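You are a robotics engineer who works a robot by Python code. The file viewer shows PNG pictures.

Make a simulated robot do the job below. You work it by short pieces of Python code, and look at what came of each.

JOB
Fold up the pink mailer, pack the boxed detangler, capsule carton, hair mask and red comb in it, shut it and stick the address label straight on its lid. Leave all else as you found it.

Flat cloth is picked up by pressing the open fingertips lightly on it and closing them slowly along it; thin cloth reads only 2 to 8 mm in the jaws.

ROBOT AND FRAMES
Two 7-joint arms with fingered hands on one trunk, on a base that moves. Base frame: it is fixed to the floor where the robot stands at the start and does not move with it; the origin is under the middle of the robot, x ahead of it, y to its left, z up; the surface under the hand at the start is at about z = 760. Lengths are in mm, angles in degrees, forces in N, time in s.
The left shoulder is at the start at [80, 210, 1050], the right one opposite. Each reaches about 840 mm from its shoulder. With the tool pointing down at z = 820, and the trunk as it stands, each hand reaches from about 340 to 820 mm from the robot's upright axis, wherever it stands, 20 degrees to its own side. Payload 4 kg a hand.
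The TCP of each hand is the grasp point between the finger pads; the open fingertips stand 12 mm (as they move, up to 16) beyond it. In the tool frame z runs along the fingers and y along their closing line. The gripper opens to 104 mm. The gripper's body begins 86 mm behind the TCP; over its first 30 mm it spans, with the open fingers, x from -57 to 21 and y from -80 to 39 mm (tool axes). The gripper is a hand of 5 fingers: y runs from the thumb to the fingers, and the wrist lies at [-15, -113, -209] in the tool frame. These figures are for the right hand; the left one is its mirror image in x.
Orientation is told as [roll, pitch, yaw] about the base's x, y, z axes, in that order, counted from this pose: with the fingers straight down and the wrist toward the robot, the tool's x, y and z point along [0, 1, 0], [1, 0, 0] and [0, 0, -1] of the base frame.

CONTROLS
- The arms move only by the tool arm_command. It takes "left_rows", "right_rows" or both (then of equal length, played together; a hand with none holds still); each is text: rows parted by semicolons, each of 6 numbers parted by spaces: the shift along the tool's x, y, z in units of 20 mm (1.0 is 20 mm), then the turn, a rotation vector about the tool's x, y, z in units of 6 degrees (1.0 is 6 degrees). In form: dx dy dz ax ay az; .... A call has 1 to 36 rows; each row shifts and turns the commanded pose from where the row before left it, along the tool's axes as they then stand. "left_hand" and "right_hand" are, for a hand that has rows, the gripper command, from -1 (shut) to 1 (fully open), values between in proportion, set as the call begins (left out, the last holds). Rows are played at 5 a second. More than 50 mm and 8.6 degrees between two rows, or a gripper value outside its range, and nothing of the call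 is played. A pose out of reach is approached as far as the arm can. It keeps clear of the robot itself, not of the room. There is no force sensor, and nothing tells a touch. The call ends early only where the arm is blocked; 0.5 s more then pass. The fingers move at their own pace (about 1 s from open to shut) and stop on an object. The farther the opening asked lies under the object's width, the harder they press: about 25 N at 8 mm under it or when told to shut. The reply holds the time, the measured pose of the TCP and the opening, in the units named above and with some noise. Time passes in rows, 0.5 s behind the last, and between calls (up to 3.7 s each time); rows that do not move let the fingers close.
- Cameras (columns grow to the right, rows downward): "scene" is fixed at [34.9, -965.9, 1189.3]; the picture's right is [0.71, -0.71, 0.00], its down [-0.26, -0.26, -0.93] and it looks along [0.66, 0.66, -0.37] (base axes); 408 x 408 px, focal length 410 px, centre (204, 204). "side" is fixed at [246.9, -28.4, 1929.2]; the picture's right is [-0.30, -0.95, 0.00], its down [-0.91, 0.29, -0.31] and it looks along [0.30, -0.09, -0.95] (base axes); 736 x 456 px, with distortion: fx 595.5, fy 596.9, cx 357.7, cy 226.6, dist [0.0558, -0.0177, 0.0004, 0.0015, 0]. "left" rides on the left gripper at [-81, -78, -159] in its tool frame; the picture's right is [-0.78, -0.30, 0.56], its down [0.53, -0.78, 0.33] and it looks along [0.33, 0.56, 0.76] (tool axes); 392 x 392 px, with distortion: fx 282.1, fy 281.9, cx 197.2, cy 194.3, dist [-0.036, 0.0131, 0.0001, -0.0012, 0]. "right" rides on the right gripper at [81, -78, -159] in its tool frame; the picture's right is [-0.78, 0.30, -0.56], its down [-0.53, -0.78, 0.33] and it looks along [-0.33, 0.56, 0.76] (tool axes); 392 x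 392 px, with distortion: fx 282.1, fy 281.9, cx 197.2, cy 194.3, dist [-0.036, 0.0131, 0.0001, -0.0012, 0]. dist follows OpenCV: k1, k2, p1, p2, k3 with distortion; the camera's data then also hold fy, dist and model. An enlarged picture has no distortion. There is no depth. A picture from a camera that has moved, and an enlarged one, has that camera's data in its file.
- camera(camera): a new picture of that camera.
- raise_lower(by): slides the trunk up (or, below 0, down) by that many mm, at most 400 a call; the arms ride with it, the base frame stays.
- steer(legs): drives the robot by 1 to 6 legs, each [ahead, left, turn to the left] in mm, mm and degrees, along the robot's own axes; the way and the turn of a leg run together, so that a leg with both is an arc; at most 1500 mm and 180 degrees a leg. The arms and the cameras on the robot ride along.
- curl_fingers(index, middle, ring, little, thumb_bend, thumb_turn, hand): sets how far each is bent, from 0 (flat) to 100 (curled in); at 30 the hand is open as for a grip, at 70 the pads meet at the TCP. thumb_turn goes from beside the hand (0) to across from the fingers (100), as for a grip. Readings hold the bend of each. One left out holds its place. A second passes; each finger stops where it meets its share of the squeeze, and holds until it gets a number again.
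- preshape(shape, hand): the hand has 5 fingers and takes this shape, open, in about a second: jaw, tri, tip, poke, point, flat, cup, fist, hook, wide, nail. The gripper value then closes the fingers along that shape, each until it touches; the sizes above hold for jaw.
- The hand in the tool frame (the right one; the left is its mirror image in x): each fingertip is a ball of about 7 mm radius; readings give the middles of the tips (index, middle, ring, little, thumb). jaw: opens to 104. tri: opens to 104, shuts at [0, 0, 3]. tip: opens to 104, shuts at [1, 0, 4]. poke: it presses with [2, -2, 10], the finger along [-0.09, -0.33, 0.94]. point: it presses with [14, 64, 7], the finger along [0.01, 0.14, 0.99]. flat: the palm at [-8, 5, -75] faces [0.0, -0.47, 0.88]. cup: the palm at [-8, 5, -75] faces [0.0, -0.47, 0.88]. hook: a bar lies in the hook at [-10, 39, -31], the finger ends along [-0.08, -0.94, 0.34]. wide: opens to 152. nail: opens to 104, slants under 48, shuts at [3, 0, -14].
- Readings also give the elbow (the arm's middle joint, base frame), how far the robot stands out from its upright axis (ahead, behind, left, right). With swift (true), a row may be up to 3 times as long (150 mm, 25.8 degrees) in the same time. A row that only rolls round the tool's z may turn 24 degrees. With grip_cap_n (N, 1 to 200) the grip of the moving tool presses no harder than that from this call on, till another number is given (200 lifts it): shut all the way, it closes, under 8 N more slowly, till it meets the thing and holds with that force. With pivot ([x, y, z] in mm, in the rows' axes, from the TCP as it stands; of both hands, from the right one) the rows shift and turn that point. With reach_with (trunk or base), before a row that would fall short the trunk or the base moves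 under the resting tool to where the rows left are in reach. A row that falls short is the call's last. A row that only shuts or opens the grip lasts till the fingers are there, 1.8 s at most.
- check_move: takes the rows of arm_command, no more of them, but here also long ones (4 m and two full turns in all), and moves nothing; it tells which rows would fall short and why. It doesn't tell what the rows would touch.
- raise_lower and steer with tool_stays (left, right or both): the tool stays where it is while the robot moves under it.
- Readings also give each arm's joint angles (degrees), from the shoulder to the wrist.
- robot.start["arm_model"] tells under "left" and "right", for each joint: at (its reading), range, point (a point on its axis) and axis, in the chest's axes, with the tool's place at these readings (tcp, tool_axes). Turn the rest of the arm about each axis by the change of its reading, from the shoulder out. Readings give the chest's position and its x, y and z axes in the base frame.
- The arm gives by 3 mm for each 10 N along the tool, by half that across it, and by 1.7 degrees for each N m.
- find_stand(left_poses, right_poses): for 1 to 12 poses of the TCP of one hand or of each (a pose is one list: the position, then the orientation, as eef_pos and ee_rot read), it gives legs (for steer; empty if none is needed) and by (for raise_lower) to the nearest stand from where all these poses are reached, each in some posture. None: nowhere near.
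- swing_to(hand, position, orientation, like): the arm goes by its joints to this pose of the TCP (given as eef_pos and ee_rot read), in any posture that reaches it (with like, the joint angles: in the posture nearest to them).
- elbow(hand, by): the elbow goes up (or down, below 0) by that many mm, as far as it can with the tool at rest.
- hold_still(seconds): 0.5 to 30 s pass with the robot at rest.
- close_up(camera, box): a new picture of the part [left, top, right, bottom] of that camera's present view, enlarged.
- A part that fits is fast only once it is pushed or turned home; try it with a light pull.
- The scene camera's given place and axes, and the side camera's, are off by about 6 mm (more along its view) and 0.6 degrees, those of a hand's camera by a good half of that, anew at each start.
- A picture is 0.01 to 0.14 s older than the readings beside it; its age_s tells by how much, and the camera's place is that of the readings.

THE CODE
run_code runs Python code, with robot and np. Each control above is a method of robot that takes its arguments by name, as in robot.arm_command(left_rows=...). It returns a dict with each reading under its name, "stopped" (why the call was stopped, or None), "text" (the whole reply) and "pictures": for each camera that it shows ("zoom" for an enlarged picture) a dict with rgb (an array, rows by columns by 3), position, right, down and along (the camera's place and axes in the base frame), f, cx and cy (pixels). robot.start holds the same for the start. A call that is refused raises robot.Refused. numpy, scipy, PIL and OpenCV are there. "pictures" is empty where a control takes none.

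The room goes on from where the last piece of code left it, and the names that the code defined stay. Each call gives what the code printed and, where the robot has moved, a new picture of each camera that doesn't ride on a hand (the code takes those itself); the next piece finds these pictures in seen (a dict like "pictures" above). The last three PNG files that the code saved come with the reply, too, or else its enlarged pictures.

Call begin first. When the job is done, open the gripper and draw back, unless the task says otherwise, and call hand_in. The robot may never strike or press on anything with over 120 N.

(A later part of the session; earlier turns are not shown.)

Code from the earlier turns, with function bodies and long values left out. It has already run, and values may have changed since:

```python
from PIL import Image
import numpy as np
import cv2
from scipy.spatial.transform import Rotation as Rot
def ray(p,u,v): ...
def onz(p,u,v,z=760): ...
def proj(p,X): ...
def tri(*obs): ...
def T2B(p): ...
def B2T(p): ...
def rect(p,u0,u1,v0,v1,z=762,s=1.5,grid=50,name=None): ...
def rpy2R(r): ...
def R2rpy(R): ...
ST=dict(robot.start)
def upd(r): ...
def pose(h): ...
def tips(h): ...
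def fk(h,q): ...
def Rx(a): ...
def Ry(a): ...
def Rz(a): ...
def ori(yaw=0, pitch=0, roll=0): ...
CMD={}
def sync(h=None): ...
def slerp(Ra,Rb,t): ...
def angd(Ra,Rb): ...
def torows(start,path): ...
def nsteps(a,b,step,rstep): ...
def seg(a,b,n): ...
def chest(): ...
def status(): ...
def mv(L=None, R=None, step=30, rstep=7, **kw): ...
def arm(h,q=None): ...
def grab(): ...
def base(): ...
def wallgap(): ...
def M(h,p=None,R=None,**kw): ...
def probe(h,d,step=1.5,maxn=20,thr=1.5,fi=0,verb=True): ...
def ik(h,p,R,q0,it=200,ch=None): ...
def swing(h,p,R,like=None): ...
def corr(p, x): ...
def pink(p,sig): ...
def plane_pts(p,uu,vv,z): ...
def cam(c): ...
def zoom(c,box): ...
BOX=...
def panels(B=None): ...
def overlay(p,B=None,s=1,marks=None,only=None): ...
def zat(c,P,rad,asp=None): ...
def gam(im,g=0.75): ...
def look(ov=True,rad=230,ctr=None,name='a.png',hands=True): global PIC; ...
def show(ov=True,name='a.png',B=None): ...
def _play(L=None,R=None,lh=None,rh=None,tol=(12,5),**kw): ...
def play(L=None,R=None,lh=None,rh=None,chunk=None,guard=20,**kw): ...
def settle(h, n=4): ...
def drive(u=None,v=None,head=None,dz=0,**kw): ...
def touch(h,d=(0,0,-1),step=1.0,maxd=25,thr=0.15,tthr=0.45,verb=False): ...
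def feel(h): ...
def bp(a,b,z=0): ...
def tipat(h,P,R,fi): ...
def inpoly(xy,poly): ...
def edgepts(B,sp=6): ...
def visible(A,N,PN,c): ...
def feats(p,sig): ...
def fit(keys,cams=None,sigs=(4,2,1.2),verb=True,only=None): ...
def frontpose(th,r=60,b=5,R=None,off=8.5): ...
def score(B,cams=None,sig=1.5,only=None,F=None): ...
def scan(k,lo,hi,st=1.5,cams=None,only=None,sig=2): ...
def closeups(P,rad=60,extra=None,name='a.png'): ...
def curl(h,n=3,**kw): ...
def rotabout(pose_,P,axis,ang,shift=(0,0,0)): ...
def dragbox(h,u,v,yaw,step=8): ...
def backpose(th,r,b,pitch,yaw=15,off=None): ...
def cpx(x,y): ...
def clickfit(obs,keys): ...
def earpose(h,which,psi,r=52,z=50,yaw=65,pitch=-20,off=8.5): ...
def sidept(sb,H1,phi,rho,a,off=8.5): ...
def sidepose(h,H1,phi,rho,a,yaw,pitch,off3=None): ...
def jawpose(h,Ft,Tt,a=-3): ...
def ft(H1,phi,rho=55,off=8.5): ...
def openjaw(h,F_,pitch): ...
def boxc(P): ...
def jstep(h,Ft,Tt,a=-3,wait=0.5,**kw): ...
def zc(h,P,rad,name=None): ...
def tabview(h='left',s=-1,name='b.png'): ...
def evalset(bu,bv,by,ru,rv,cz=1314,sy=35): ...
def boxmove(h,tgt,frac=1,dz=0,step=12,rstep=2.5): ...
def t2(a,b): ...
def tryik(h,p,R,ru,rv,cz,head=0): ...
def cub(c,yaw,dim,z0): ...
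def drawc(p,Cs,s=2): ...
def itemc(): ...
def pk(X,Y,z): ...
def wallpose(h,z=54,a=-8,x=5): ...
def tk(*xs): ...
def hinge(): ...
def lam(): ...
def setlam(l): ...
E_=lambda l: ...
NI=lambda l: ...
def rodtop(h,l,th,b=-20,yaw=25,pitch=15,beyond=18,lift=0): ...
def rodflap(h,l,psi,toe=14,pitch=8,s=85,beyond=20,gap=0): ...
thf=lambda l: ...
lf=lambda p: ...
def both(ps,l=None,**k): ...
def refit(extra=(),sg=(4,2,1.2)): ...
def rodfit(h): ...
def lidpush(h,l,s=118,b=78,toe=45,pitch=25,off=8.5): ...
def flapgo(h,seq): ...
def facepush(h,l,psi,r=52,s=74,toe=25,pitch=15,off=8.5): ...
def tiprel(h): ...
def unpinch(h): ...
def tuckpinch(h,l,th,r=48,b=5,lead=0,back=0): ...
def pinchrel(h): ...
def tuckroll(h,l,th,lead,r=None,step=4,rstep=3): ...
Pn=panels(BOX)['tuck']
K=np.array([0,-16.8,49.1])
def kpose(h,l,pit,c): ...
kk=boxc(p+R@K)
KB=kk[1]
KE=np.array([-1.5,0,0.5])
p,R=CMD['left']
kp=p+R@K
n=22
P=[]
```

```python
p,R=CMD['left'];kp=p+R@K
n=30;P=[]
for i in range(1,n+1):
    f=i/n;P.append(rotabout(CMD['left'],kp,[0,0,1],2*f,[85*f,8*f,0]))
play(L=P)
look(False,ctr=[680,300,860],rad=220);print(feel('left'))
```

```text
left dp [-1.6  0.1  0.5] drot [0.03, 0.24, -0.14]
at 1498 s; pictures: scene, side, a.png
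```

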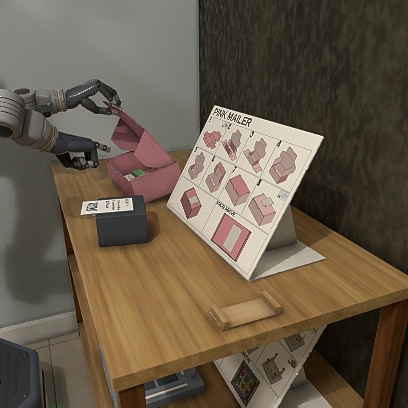

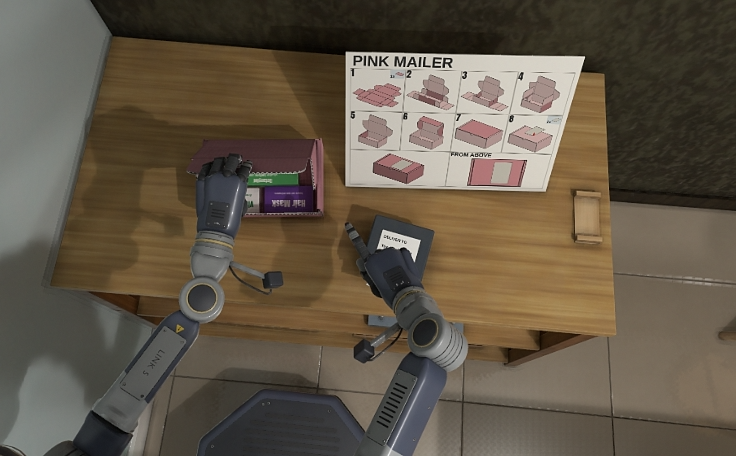

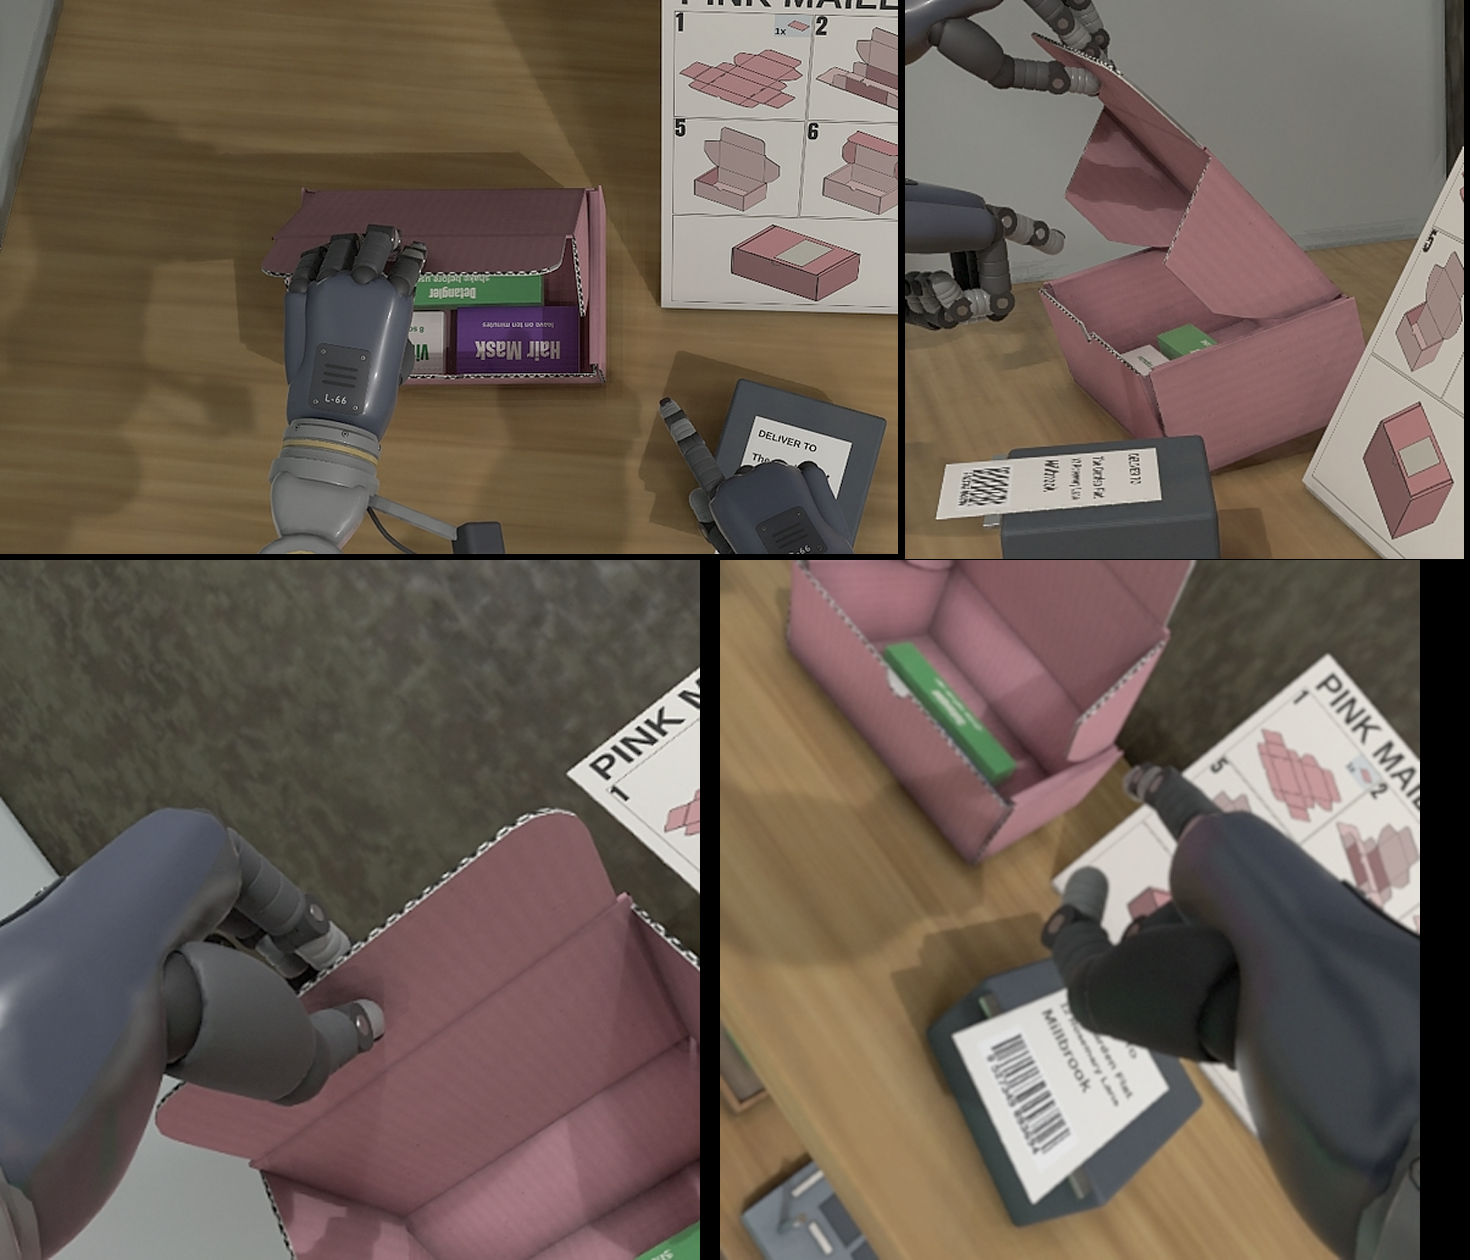

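```python
M('left',CMD['left'][0]+[28,2,-12],step=3)
BOX.update(u=700,v=305,yaw=5,z=761.6,pitch=0,B=92,tuck=8,lidL=90,lidR=90);setlam(55)
look(False,ctr=[700,300,860],rad=220)
fit(['u','v','yaw','z','pitch'],sigs=(4,2,1.2),only=['F','L','R','L3','R3','L2','R2','B']);fit(['lid','tuck'],sigs=(4,2,1.2),only=['lid','tuck','lidL','lidR']);print(lam());show(True);print(feel('left'))
```

```text
{'u': 700.2, 'v': 297.6, 'yaw': 5.5, 'z': 764.8, 'pitch': 2.2} score 427
{'lid': 30.2, 'tuck': 12.1} score 372
57.77700614929199
left dp [-1.7  1.   1.2] drot [-0.02, 0.25, -0.02]
at 1502 s; pictures: scene, side, a.png
```

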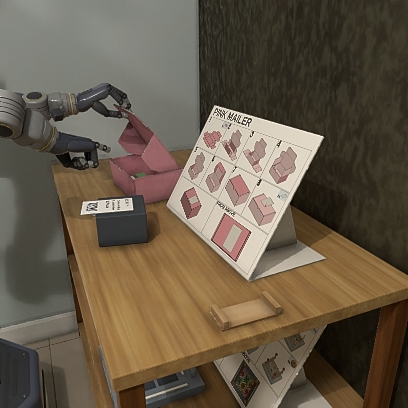

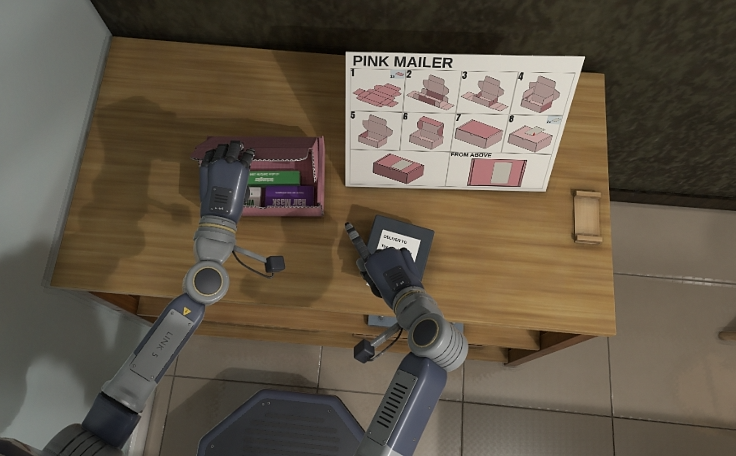

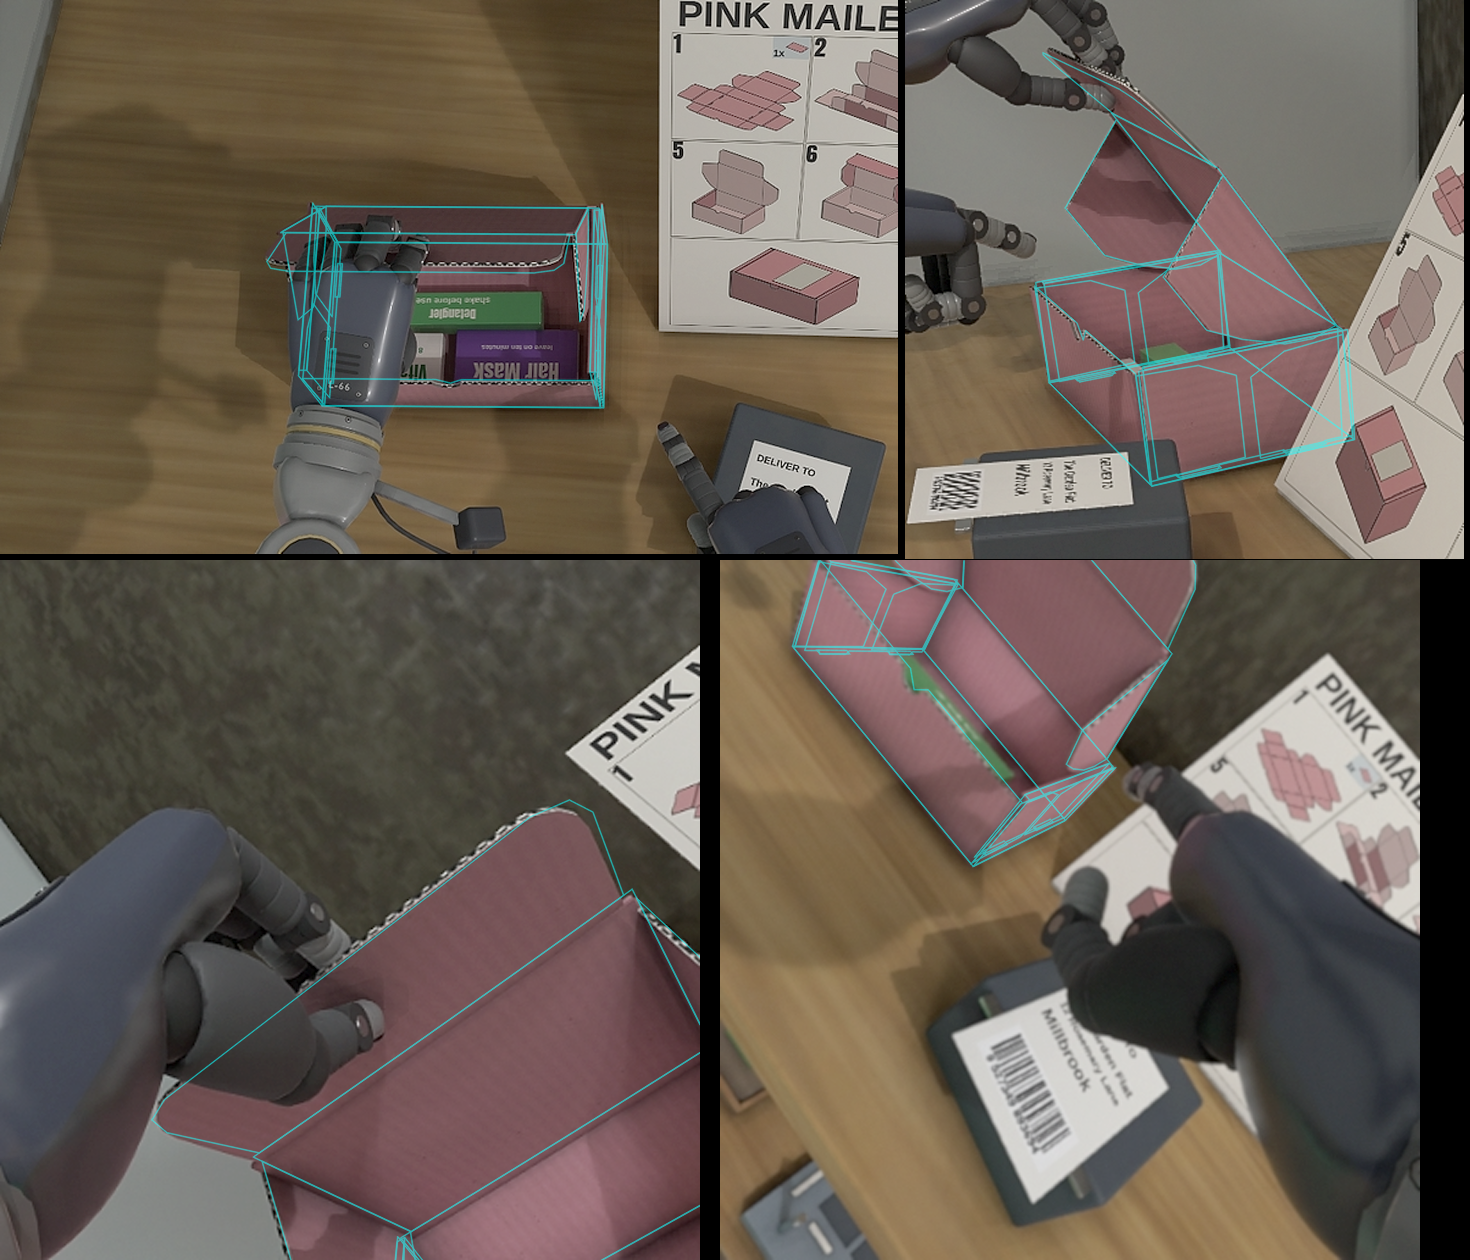

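```python
M('left',CMD['left'][0]+[0,0,-4],step=2)
M('left',CMD['left'][0]+[0,0,-0.5],lh=0.0);upd(robot.hold_still(seconds=0.8))
H=bp(hinge()[0],0,hinge()[1]);ax=Rz(BOX['yaw'])@[0,1,0]
P=[rotabout(CMD['left'],H,ax,2.0*i,[0,0,1.0*i]) for i in range(1,9)]
play(L=P)
M('left',CMD['left'][0]+[-10,0,70],step=12)
M('left',CMD['left'][0]+[-130,60,0],ori(-15,15),step=20,rstep=4)
BOX.update(z=761.6,pitch=0);setlam(78);BOX['tuck']=3
look(False,ctr=bp(0,0,110),rad=210);scan('lid',-5,30,only=['lid']);refit();show(True)
z=zat('side',bp(-20,0,30),110);Image.fromarray(gam(z['rgb'])).save('b.png')
```

```text
lid [(13.0, 151), (8.5, 132), (26.5, 119)]
{'lid': 13.3, 'lidL': 91.8, 'lidR': 89.7, 'tuck': 5.1, 'B': 92.4, 'u': 700.8, 'v': 300.0, 'yaw': 5.7, 'F': 85.4} score 1617
lam 74.3
right [-157.5 -171.1  182.4] [11.7, 95.8, -24.5]
left [-102.1   58.8  341.1] [-6.2, 33.4, 4.4]
at 1510 s; pictures: scene, side, a.png, b.png
```

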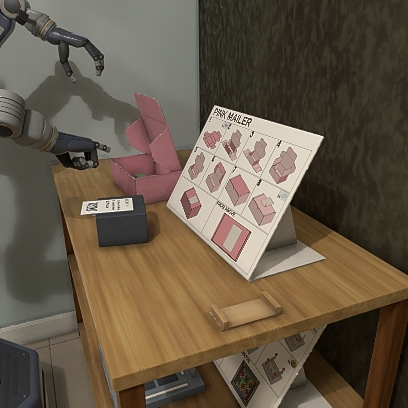

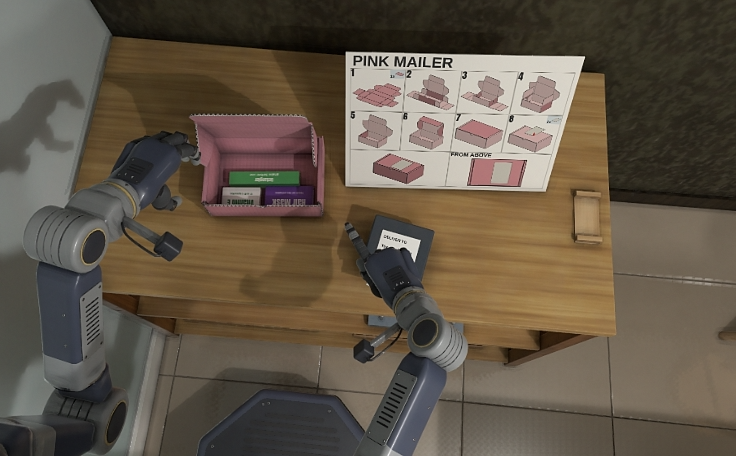

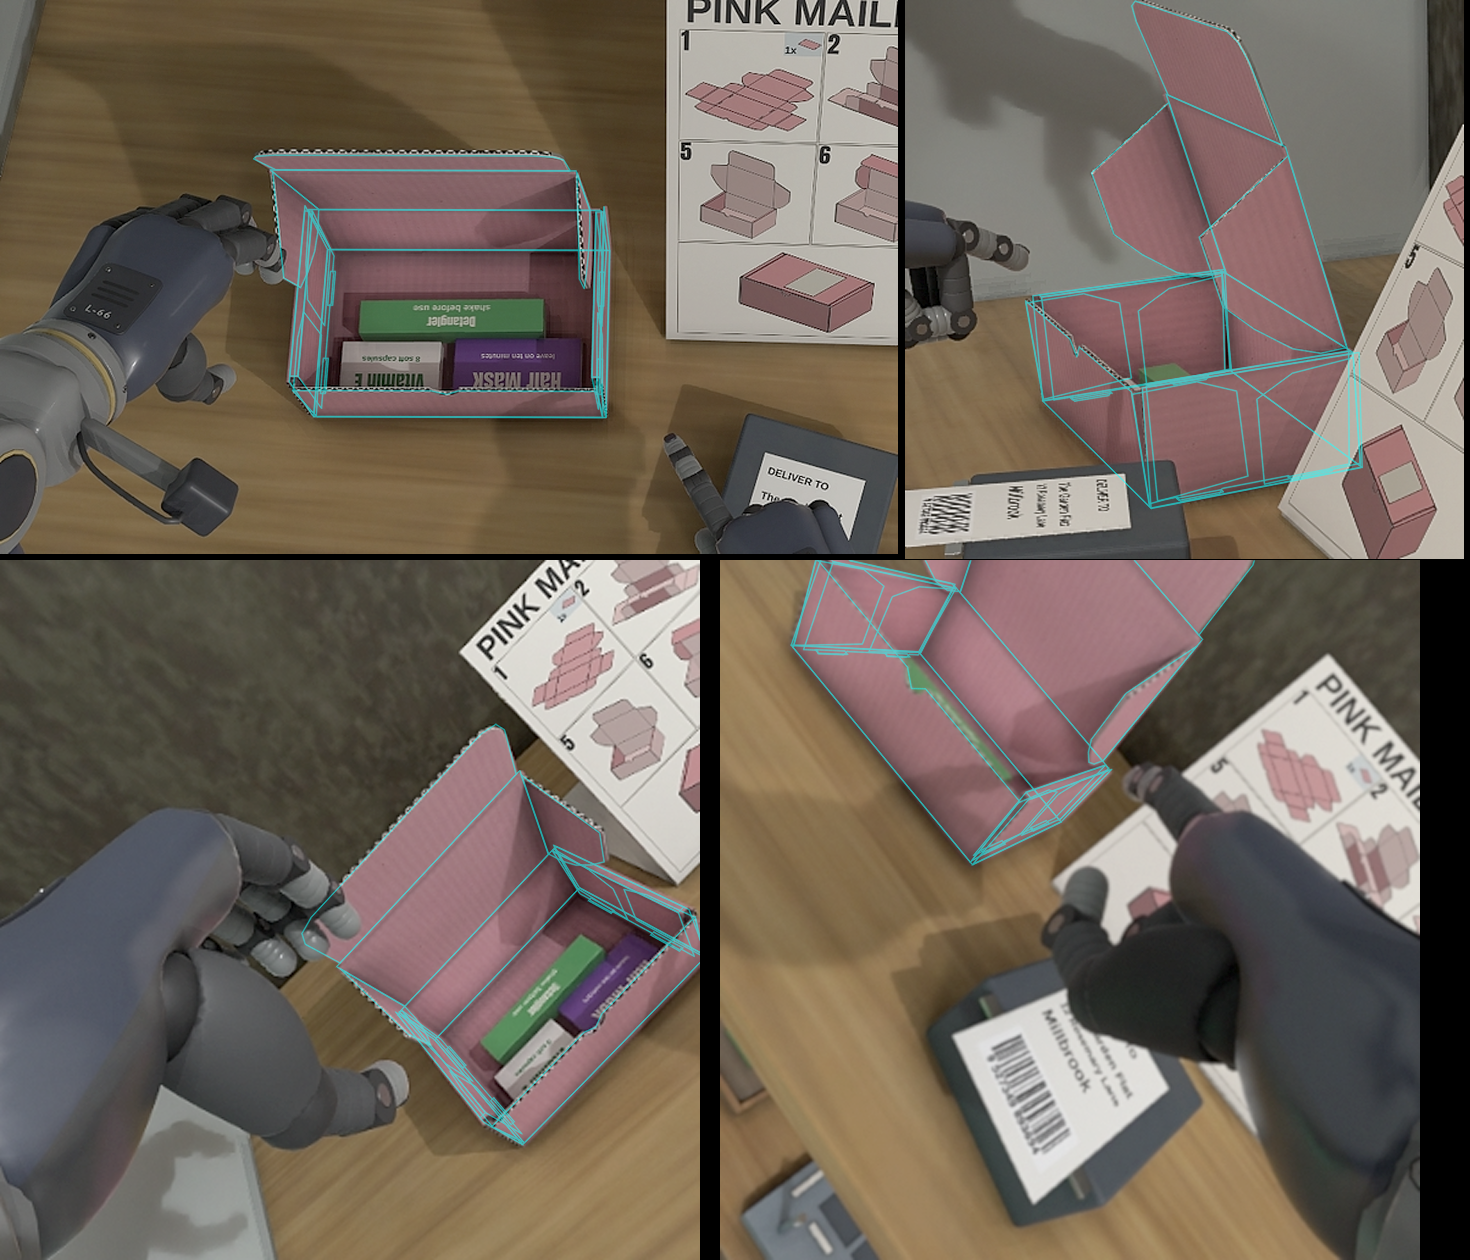

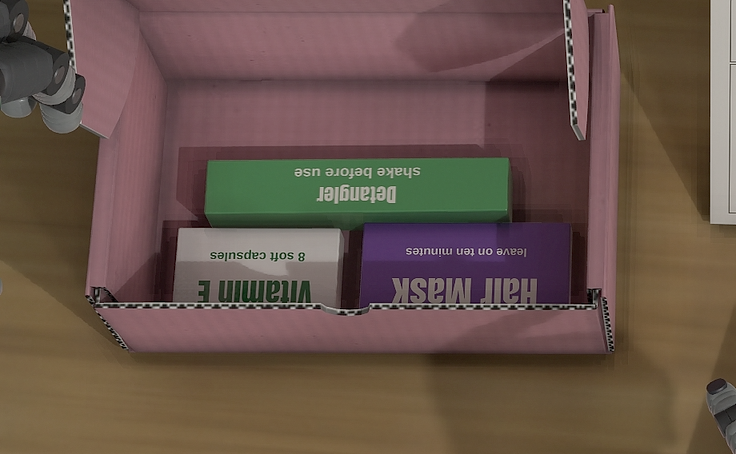

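```python
Rl=ori(BOX['yaw']-2,0)
M('left',bp(-115,30,190),Rl,step=20,rstep=4,lh=-0.62)
M('left',bp(-78,22,112),step=12);print(settle('left'));M('left',bp(-77,22,105))
print(ST['left_finger_gap'],np.array([boxc(t) for t in tips('left')]))
M('left',bp(-76,22,64),step=6)
M('left',CMD['left'][0]+[0,0,-0.5],lh=-1,grip_cap_n=200);upd(robot.hold_still(seconds=1.2))
M('left',CMD['left'][0]+[0,0,-0.5],lh=-1,grip_cap_n=200);upd(robot.hold_still(seconds=0.6))
print(ST['left_finger_gap'],feel('left'))
look(False,ctr=bp(0,0,100),rad=200);refit();show(True,name='b.png')
boxmove('left',(640,290,3),dz=-0.5)
look(False,ctr=bp(0,0,100),rad=200);refit();show(True);print(feel('left'))
```

```text
[-0.7 -0.5  1.6]
20.1 [[-60.9  15.6 100.4]
 [-60.4  32.9 100. ]
 [-59.8  49.1 104.4]
 [-56.7  65.3 117.3]
 [-96.4  22.5 101.4]]
0.0 left dp [-0.1  1.9 -0.2] drot [0.1, 0.01, 0.1]
{'lid': 17.1, 'lidL': 90.8, 'lidR': 89.9, 'tuck': 1.7, 'B': 90.2, 'u': 702.0, 'v': 305.0, 'yaw': 10.0, 'F': 85.3} score 1292
lam 72.7
right [-172.  -164.   182.3] [11.7, 95.8, -24.5]
left [-69.1  18.9  59. ] [-5.1, 7.5, 3.8]
{'lid': 16.0, 'lidL': 91.0, 'lidR': 89.6, 'tuck': 2.0, 'B': 90.7, 'u': 644.0, 'v': 304.8, 'yaw': 13.1, 'F': 85.1} score 1175
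lam 73.3
right [-124.1 -167.3  182.4] [11.7, 95.8, -24.5]
left [-70.7  14.5  58.9] [-4.3, 8.8, 3.9]
left dp [ 0.6 -1.1  0.3] drot [-0.1, 0.01, 0.43]
at 1524 s; pictures: scene, side, b.png, a.png
```

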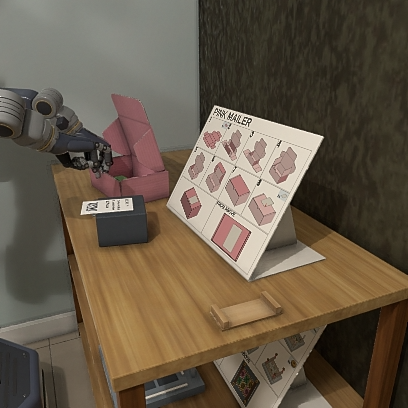

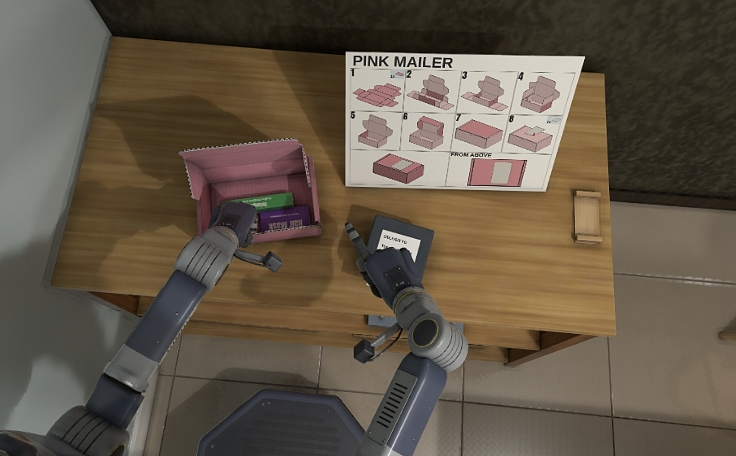

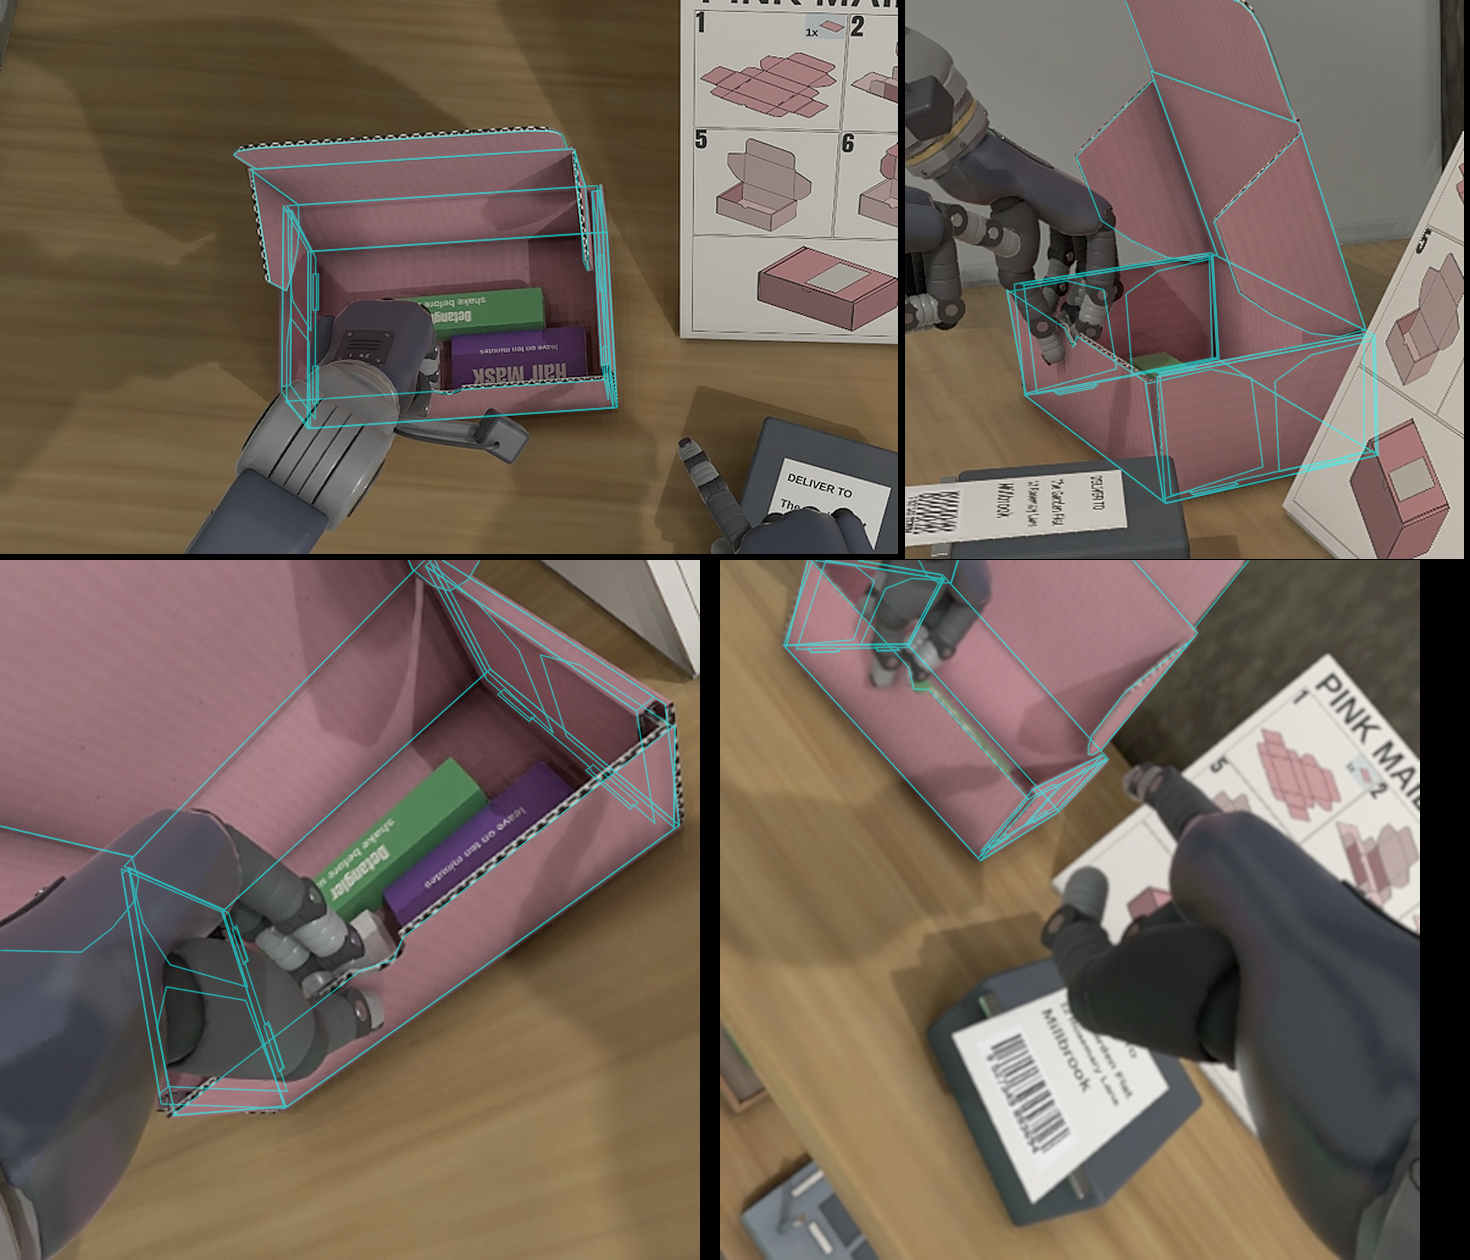

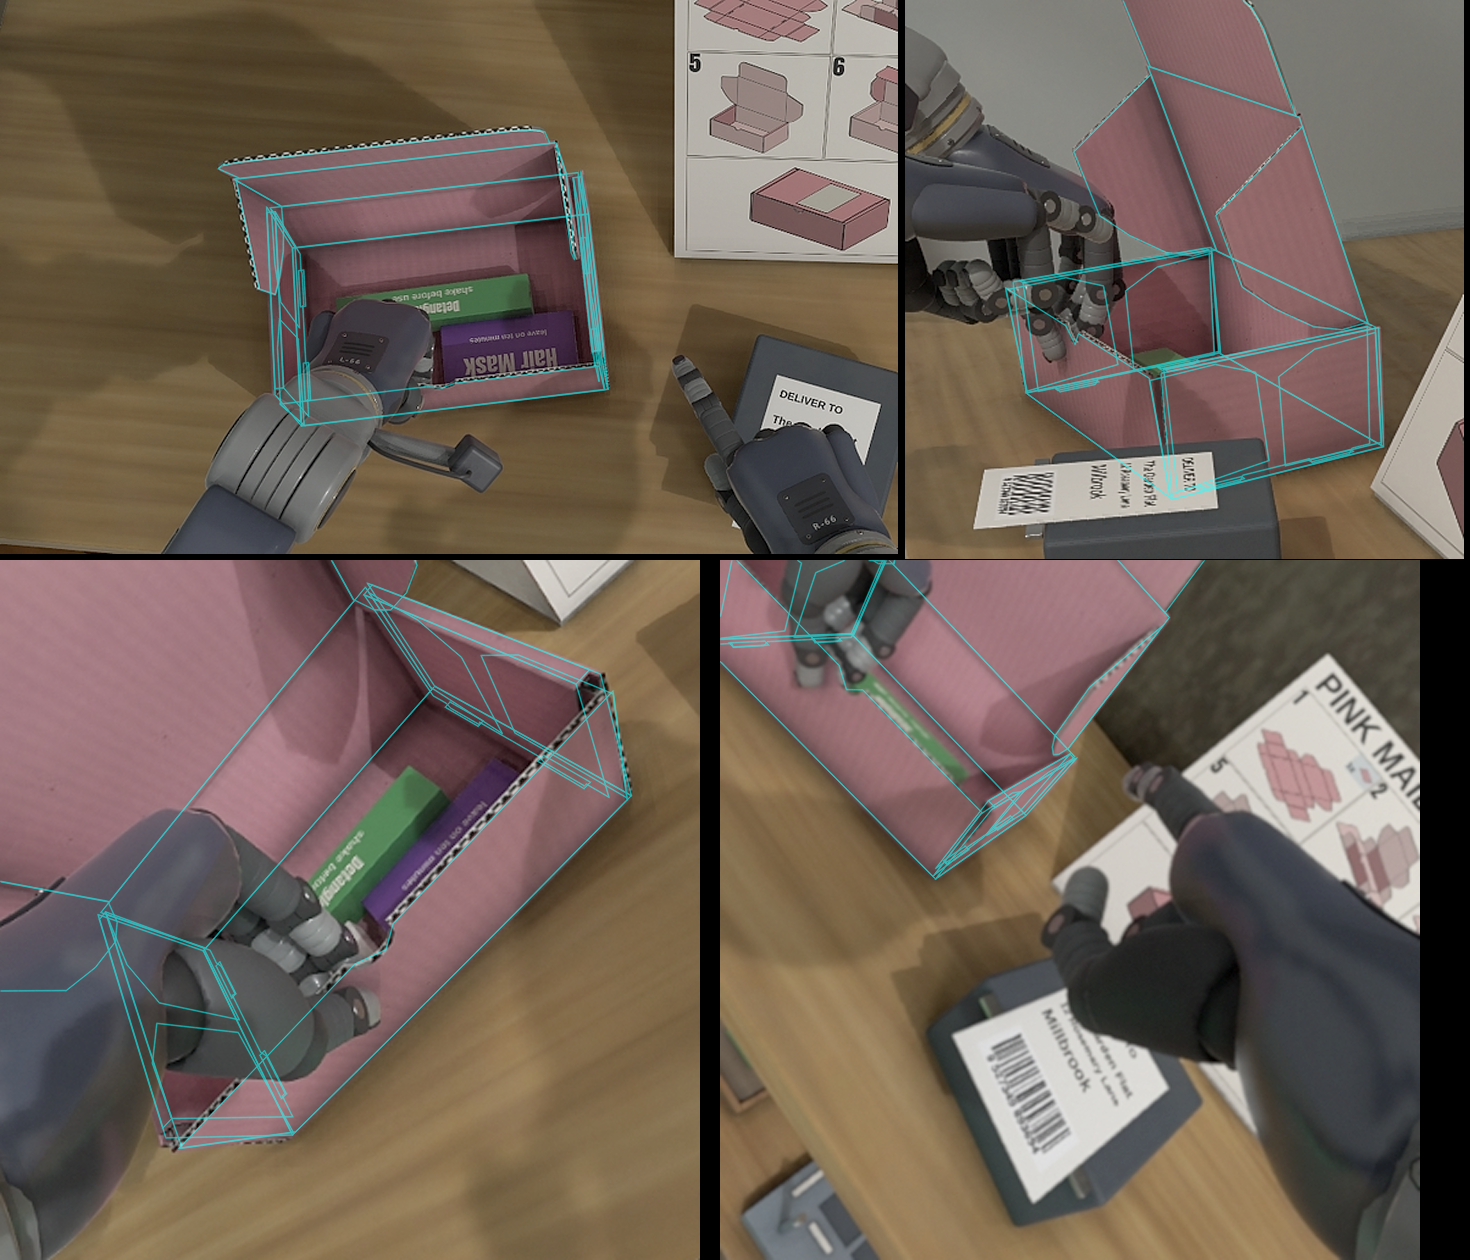

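```python
p0=CMD['left'][0]
P=[rotabout(CMD['left'],p0,[0,0,1],-8*i/12,[-78*i/12,14*i/12,0]) for i in range(1,13)]
play(L=P)
BOX['u']-=76;BOX['yaw']=4;BOX['v']-=0
look(False,ctr=bp(0,0,100),rad=200);refit();print(feel('left'))
M('left',CMD['left'][0]+[0,0,0.5],lh=-0.62);upd(robot.hold_still(seconds=1.0))
M('left',CMD['left'][0]+[0,0,45],step=6)
M('left',CMD['left'][0]+[-50,90,70],step=20)
look(False,ctr=bp(0,0,100),rad=200);refit();show(True)
z=zat('side',bp(-25,0,30),95);Image.fromarray(cv2.resize(gam(z['rgb']),None,fx=1.6,fy=1.6,interpolation=cv2.INTER_CUBIC)).save('b.png')
```

```text
{'lid': 14.0, 'lidL': 92.3, 'lidR': 89.9, 'tuck': 4.6, 'B': 90.9, 'u': 562.4, 'v': 300.1, 'yaw': 0.5, 'F': 85.1} score 1116
lam 75.1
right [  -3.  -186.4  182.4] [11.7, 95.8, -24.5]
left [-71.4  16.3  59.2] [-5.1, 8.4, 3.4]
left dp [-1.2 -0.5  0.1] drot [0.02, -0.41, 0.13]
{'lid': 13.6, 'lidL': 91.5, 'lidR': 86.1, 'tuck': 5.1, 'B': 91.2, 'u': 562.5, 'v': 299.8, 'yaw': 0.3, 'F': 87.0} score 1330
lam 75.2
right [  -2.4 -185.8  182.4] [11.7, 95.8, -24.5]
left [-112.5  103.7  173.3] [-5.7, 16.9, 4.2]
at 1534 s; pictures: scene, side, a.png, b.png
```

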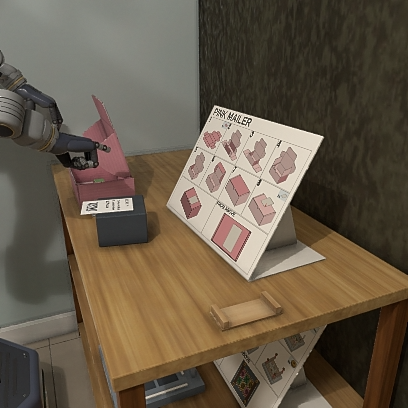

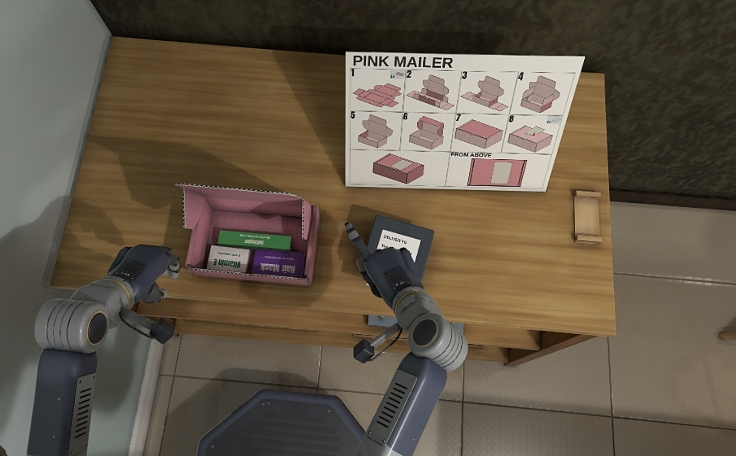

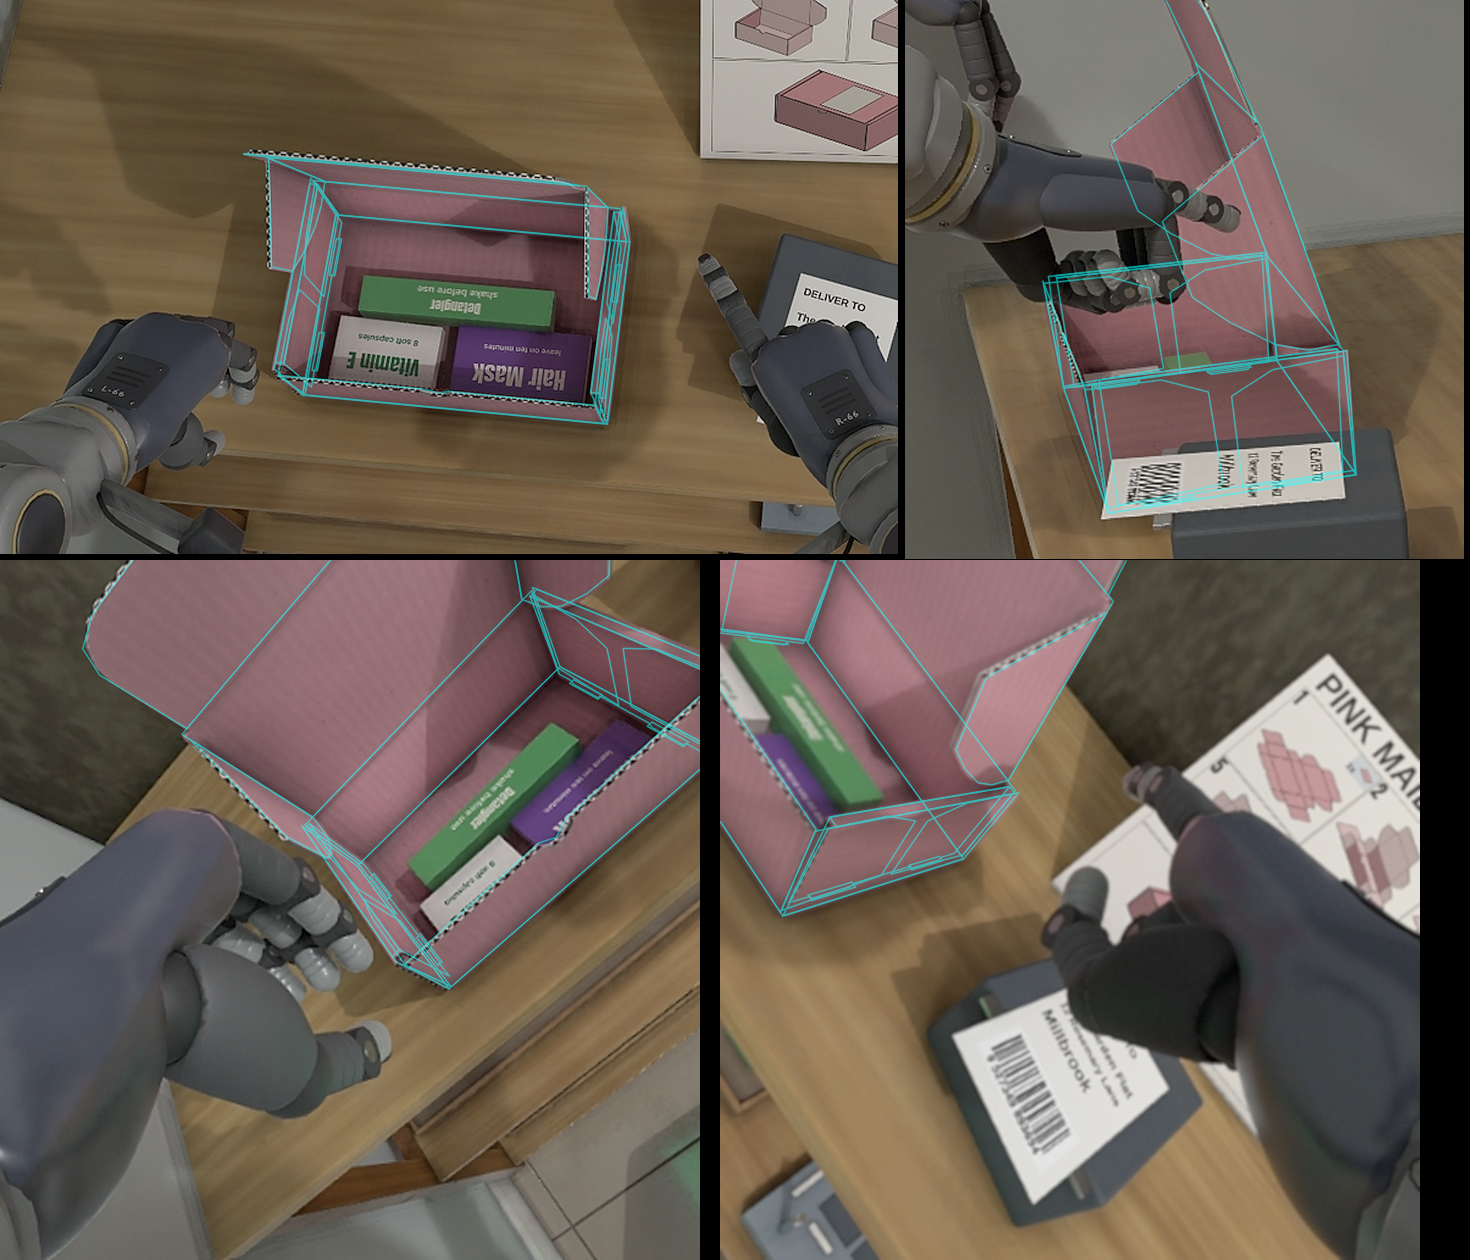

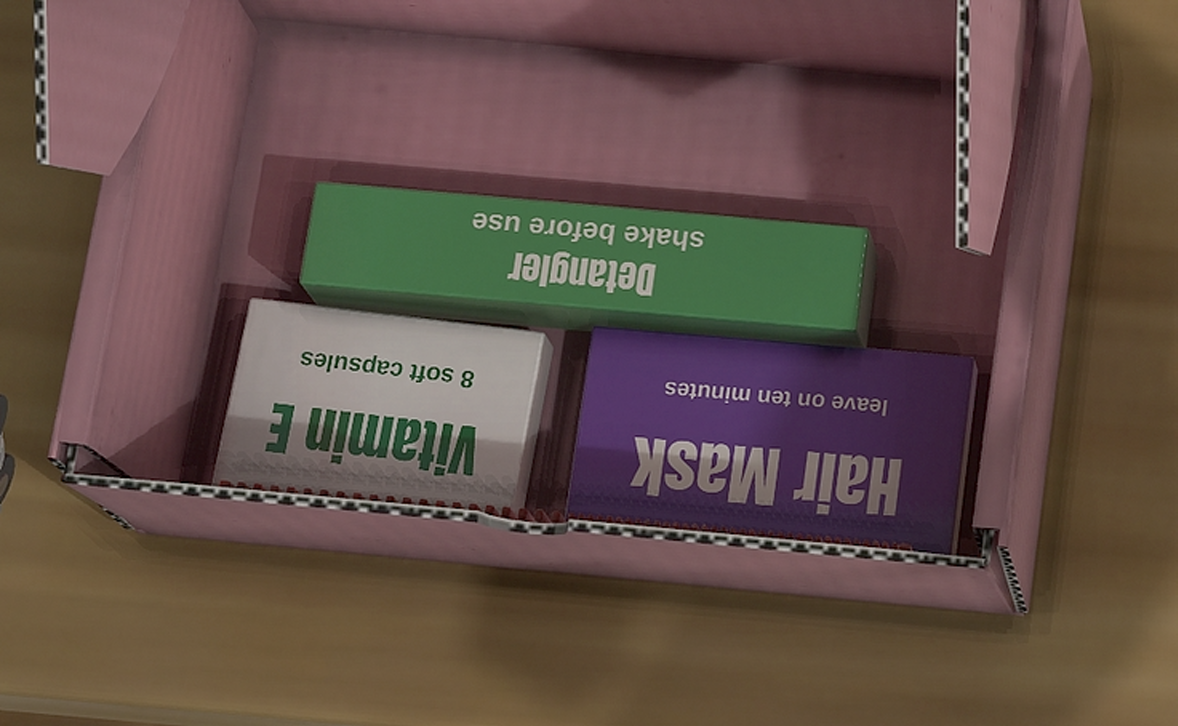

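```python
Rl=ori(BOX['yaw']-5,8)
M('left',bp(-100,40,150),Rl,step=20,rstep=4,lh=-0.62)
M('left',bp(-79,26,112),step=12);print(settle('left'));M('left',bp(-77,26,100))
M('left',bp(-75,26,61),step=6)
M('left',CMD['left'][0]+[0,0,-0.5],lh=-1,grip_cap_n=200);upd(robot.hold_still(seconds=1.2))
M('left',CMD['left'][0]+[0,0,-0.5],lh=-1,grip_cap_n=200);upd(robot.hold_still(seconds=0.6))
print(ST['left_finger_gap'],feel('left'))
look(False,ctr=bp(0,0,100),rad=200);refit()
C0=CMD['left'];ED=bp(74,0,0);AX=Rz(BOX['yaw'])@[0,1,0]
def tiltto(a0,a1,st=1.2):
    n=int(abs(a1-a0)/st)+1
    play(L=[rotabout(C0,ED,AX,a0+(a1-a0)*i/n) for i in range(1,n+1)])
tiltto(0,20);print(feel('left'));status()
look(False,ctr=bp(30,0,110),rad=200)
```

```text
[-0.5 -0.9 -0.5]
0.1 left dp [ 0.1 -0.6  0.2] drot [-0.09, 0.11, 0.19]
{'lid': 13.9, 'lidL': 91.7, 'lidR': 89.5, 'tuck': 3.3, 'B': 90.8, 'u': 566.4, 'v': 306.9, 'yaw': 6.1, 'F': 85.5} score 1100
lam 75.3
right [ -25.9 -191.5  182.3] [11.7, 95.8, -24.5]
left [-70.4  19.1  57.3] [-5.8, 6.9, 3.9]
left dp [ 0.2  1.1 -0. ] drot [-0.35, 0.18, 0.19]
left p [516.9 329.6 868.2] err [ 0.2  1.1 -0. ] 0.4 elb [ 164.9  448.3 1036.5] q [ -2   9 -14  89   0 -72  14] gap 0.1
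right p [493.6  59.5 893.9] err [-0.5 -0.9  1.8] 0.3 elb [  83.3   78.5 1046.1] q [ 51 -12 -30 101  40 -62 -65] gap 51.1
at 1550 s; pictures: scene, side, a.png
```

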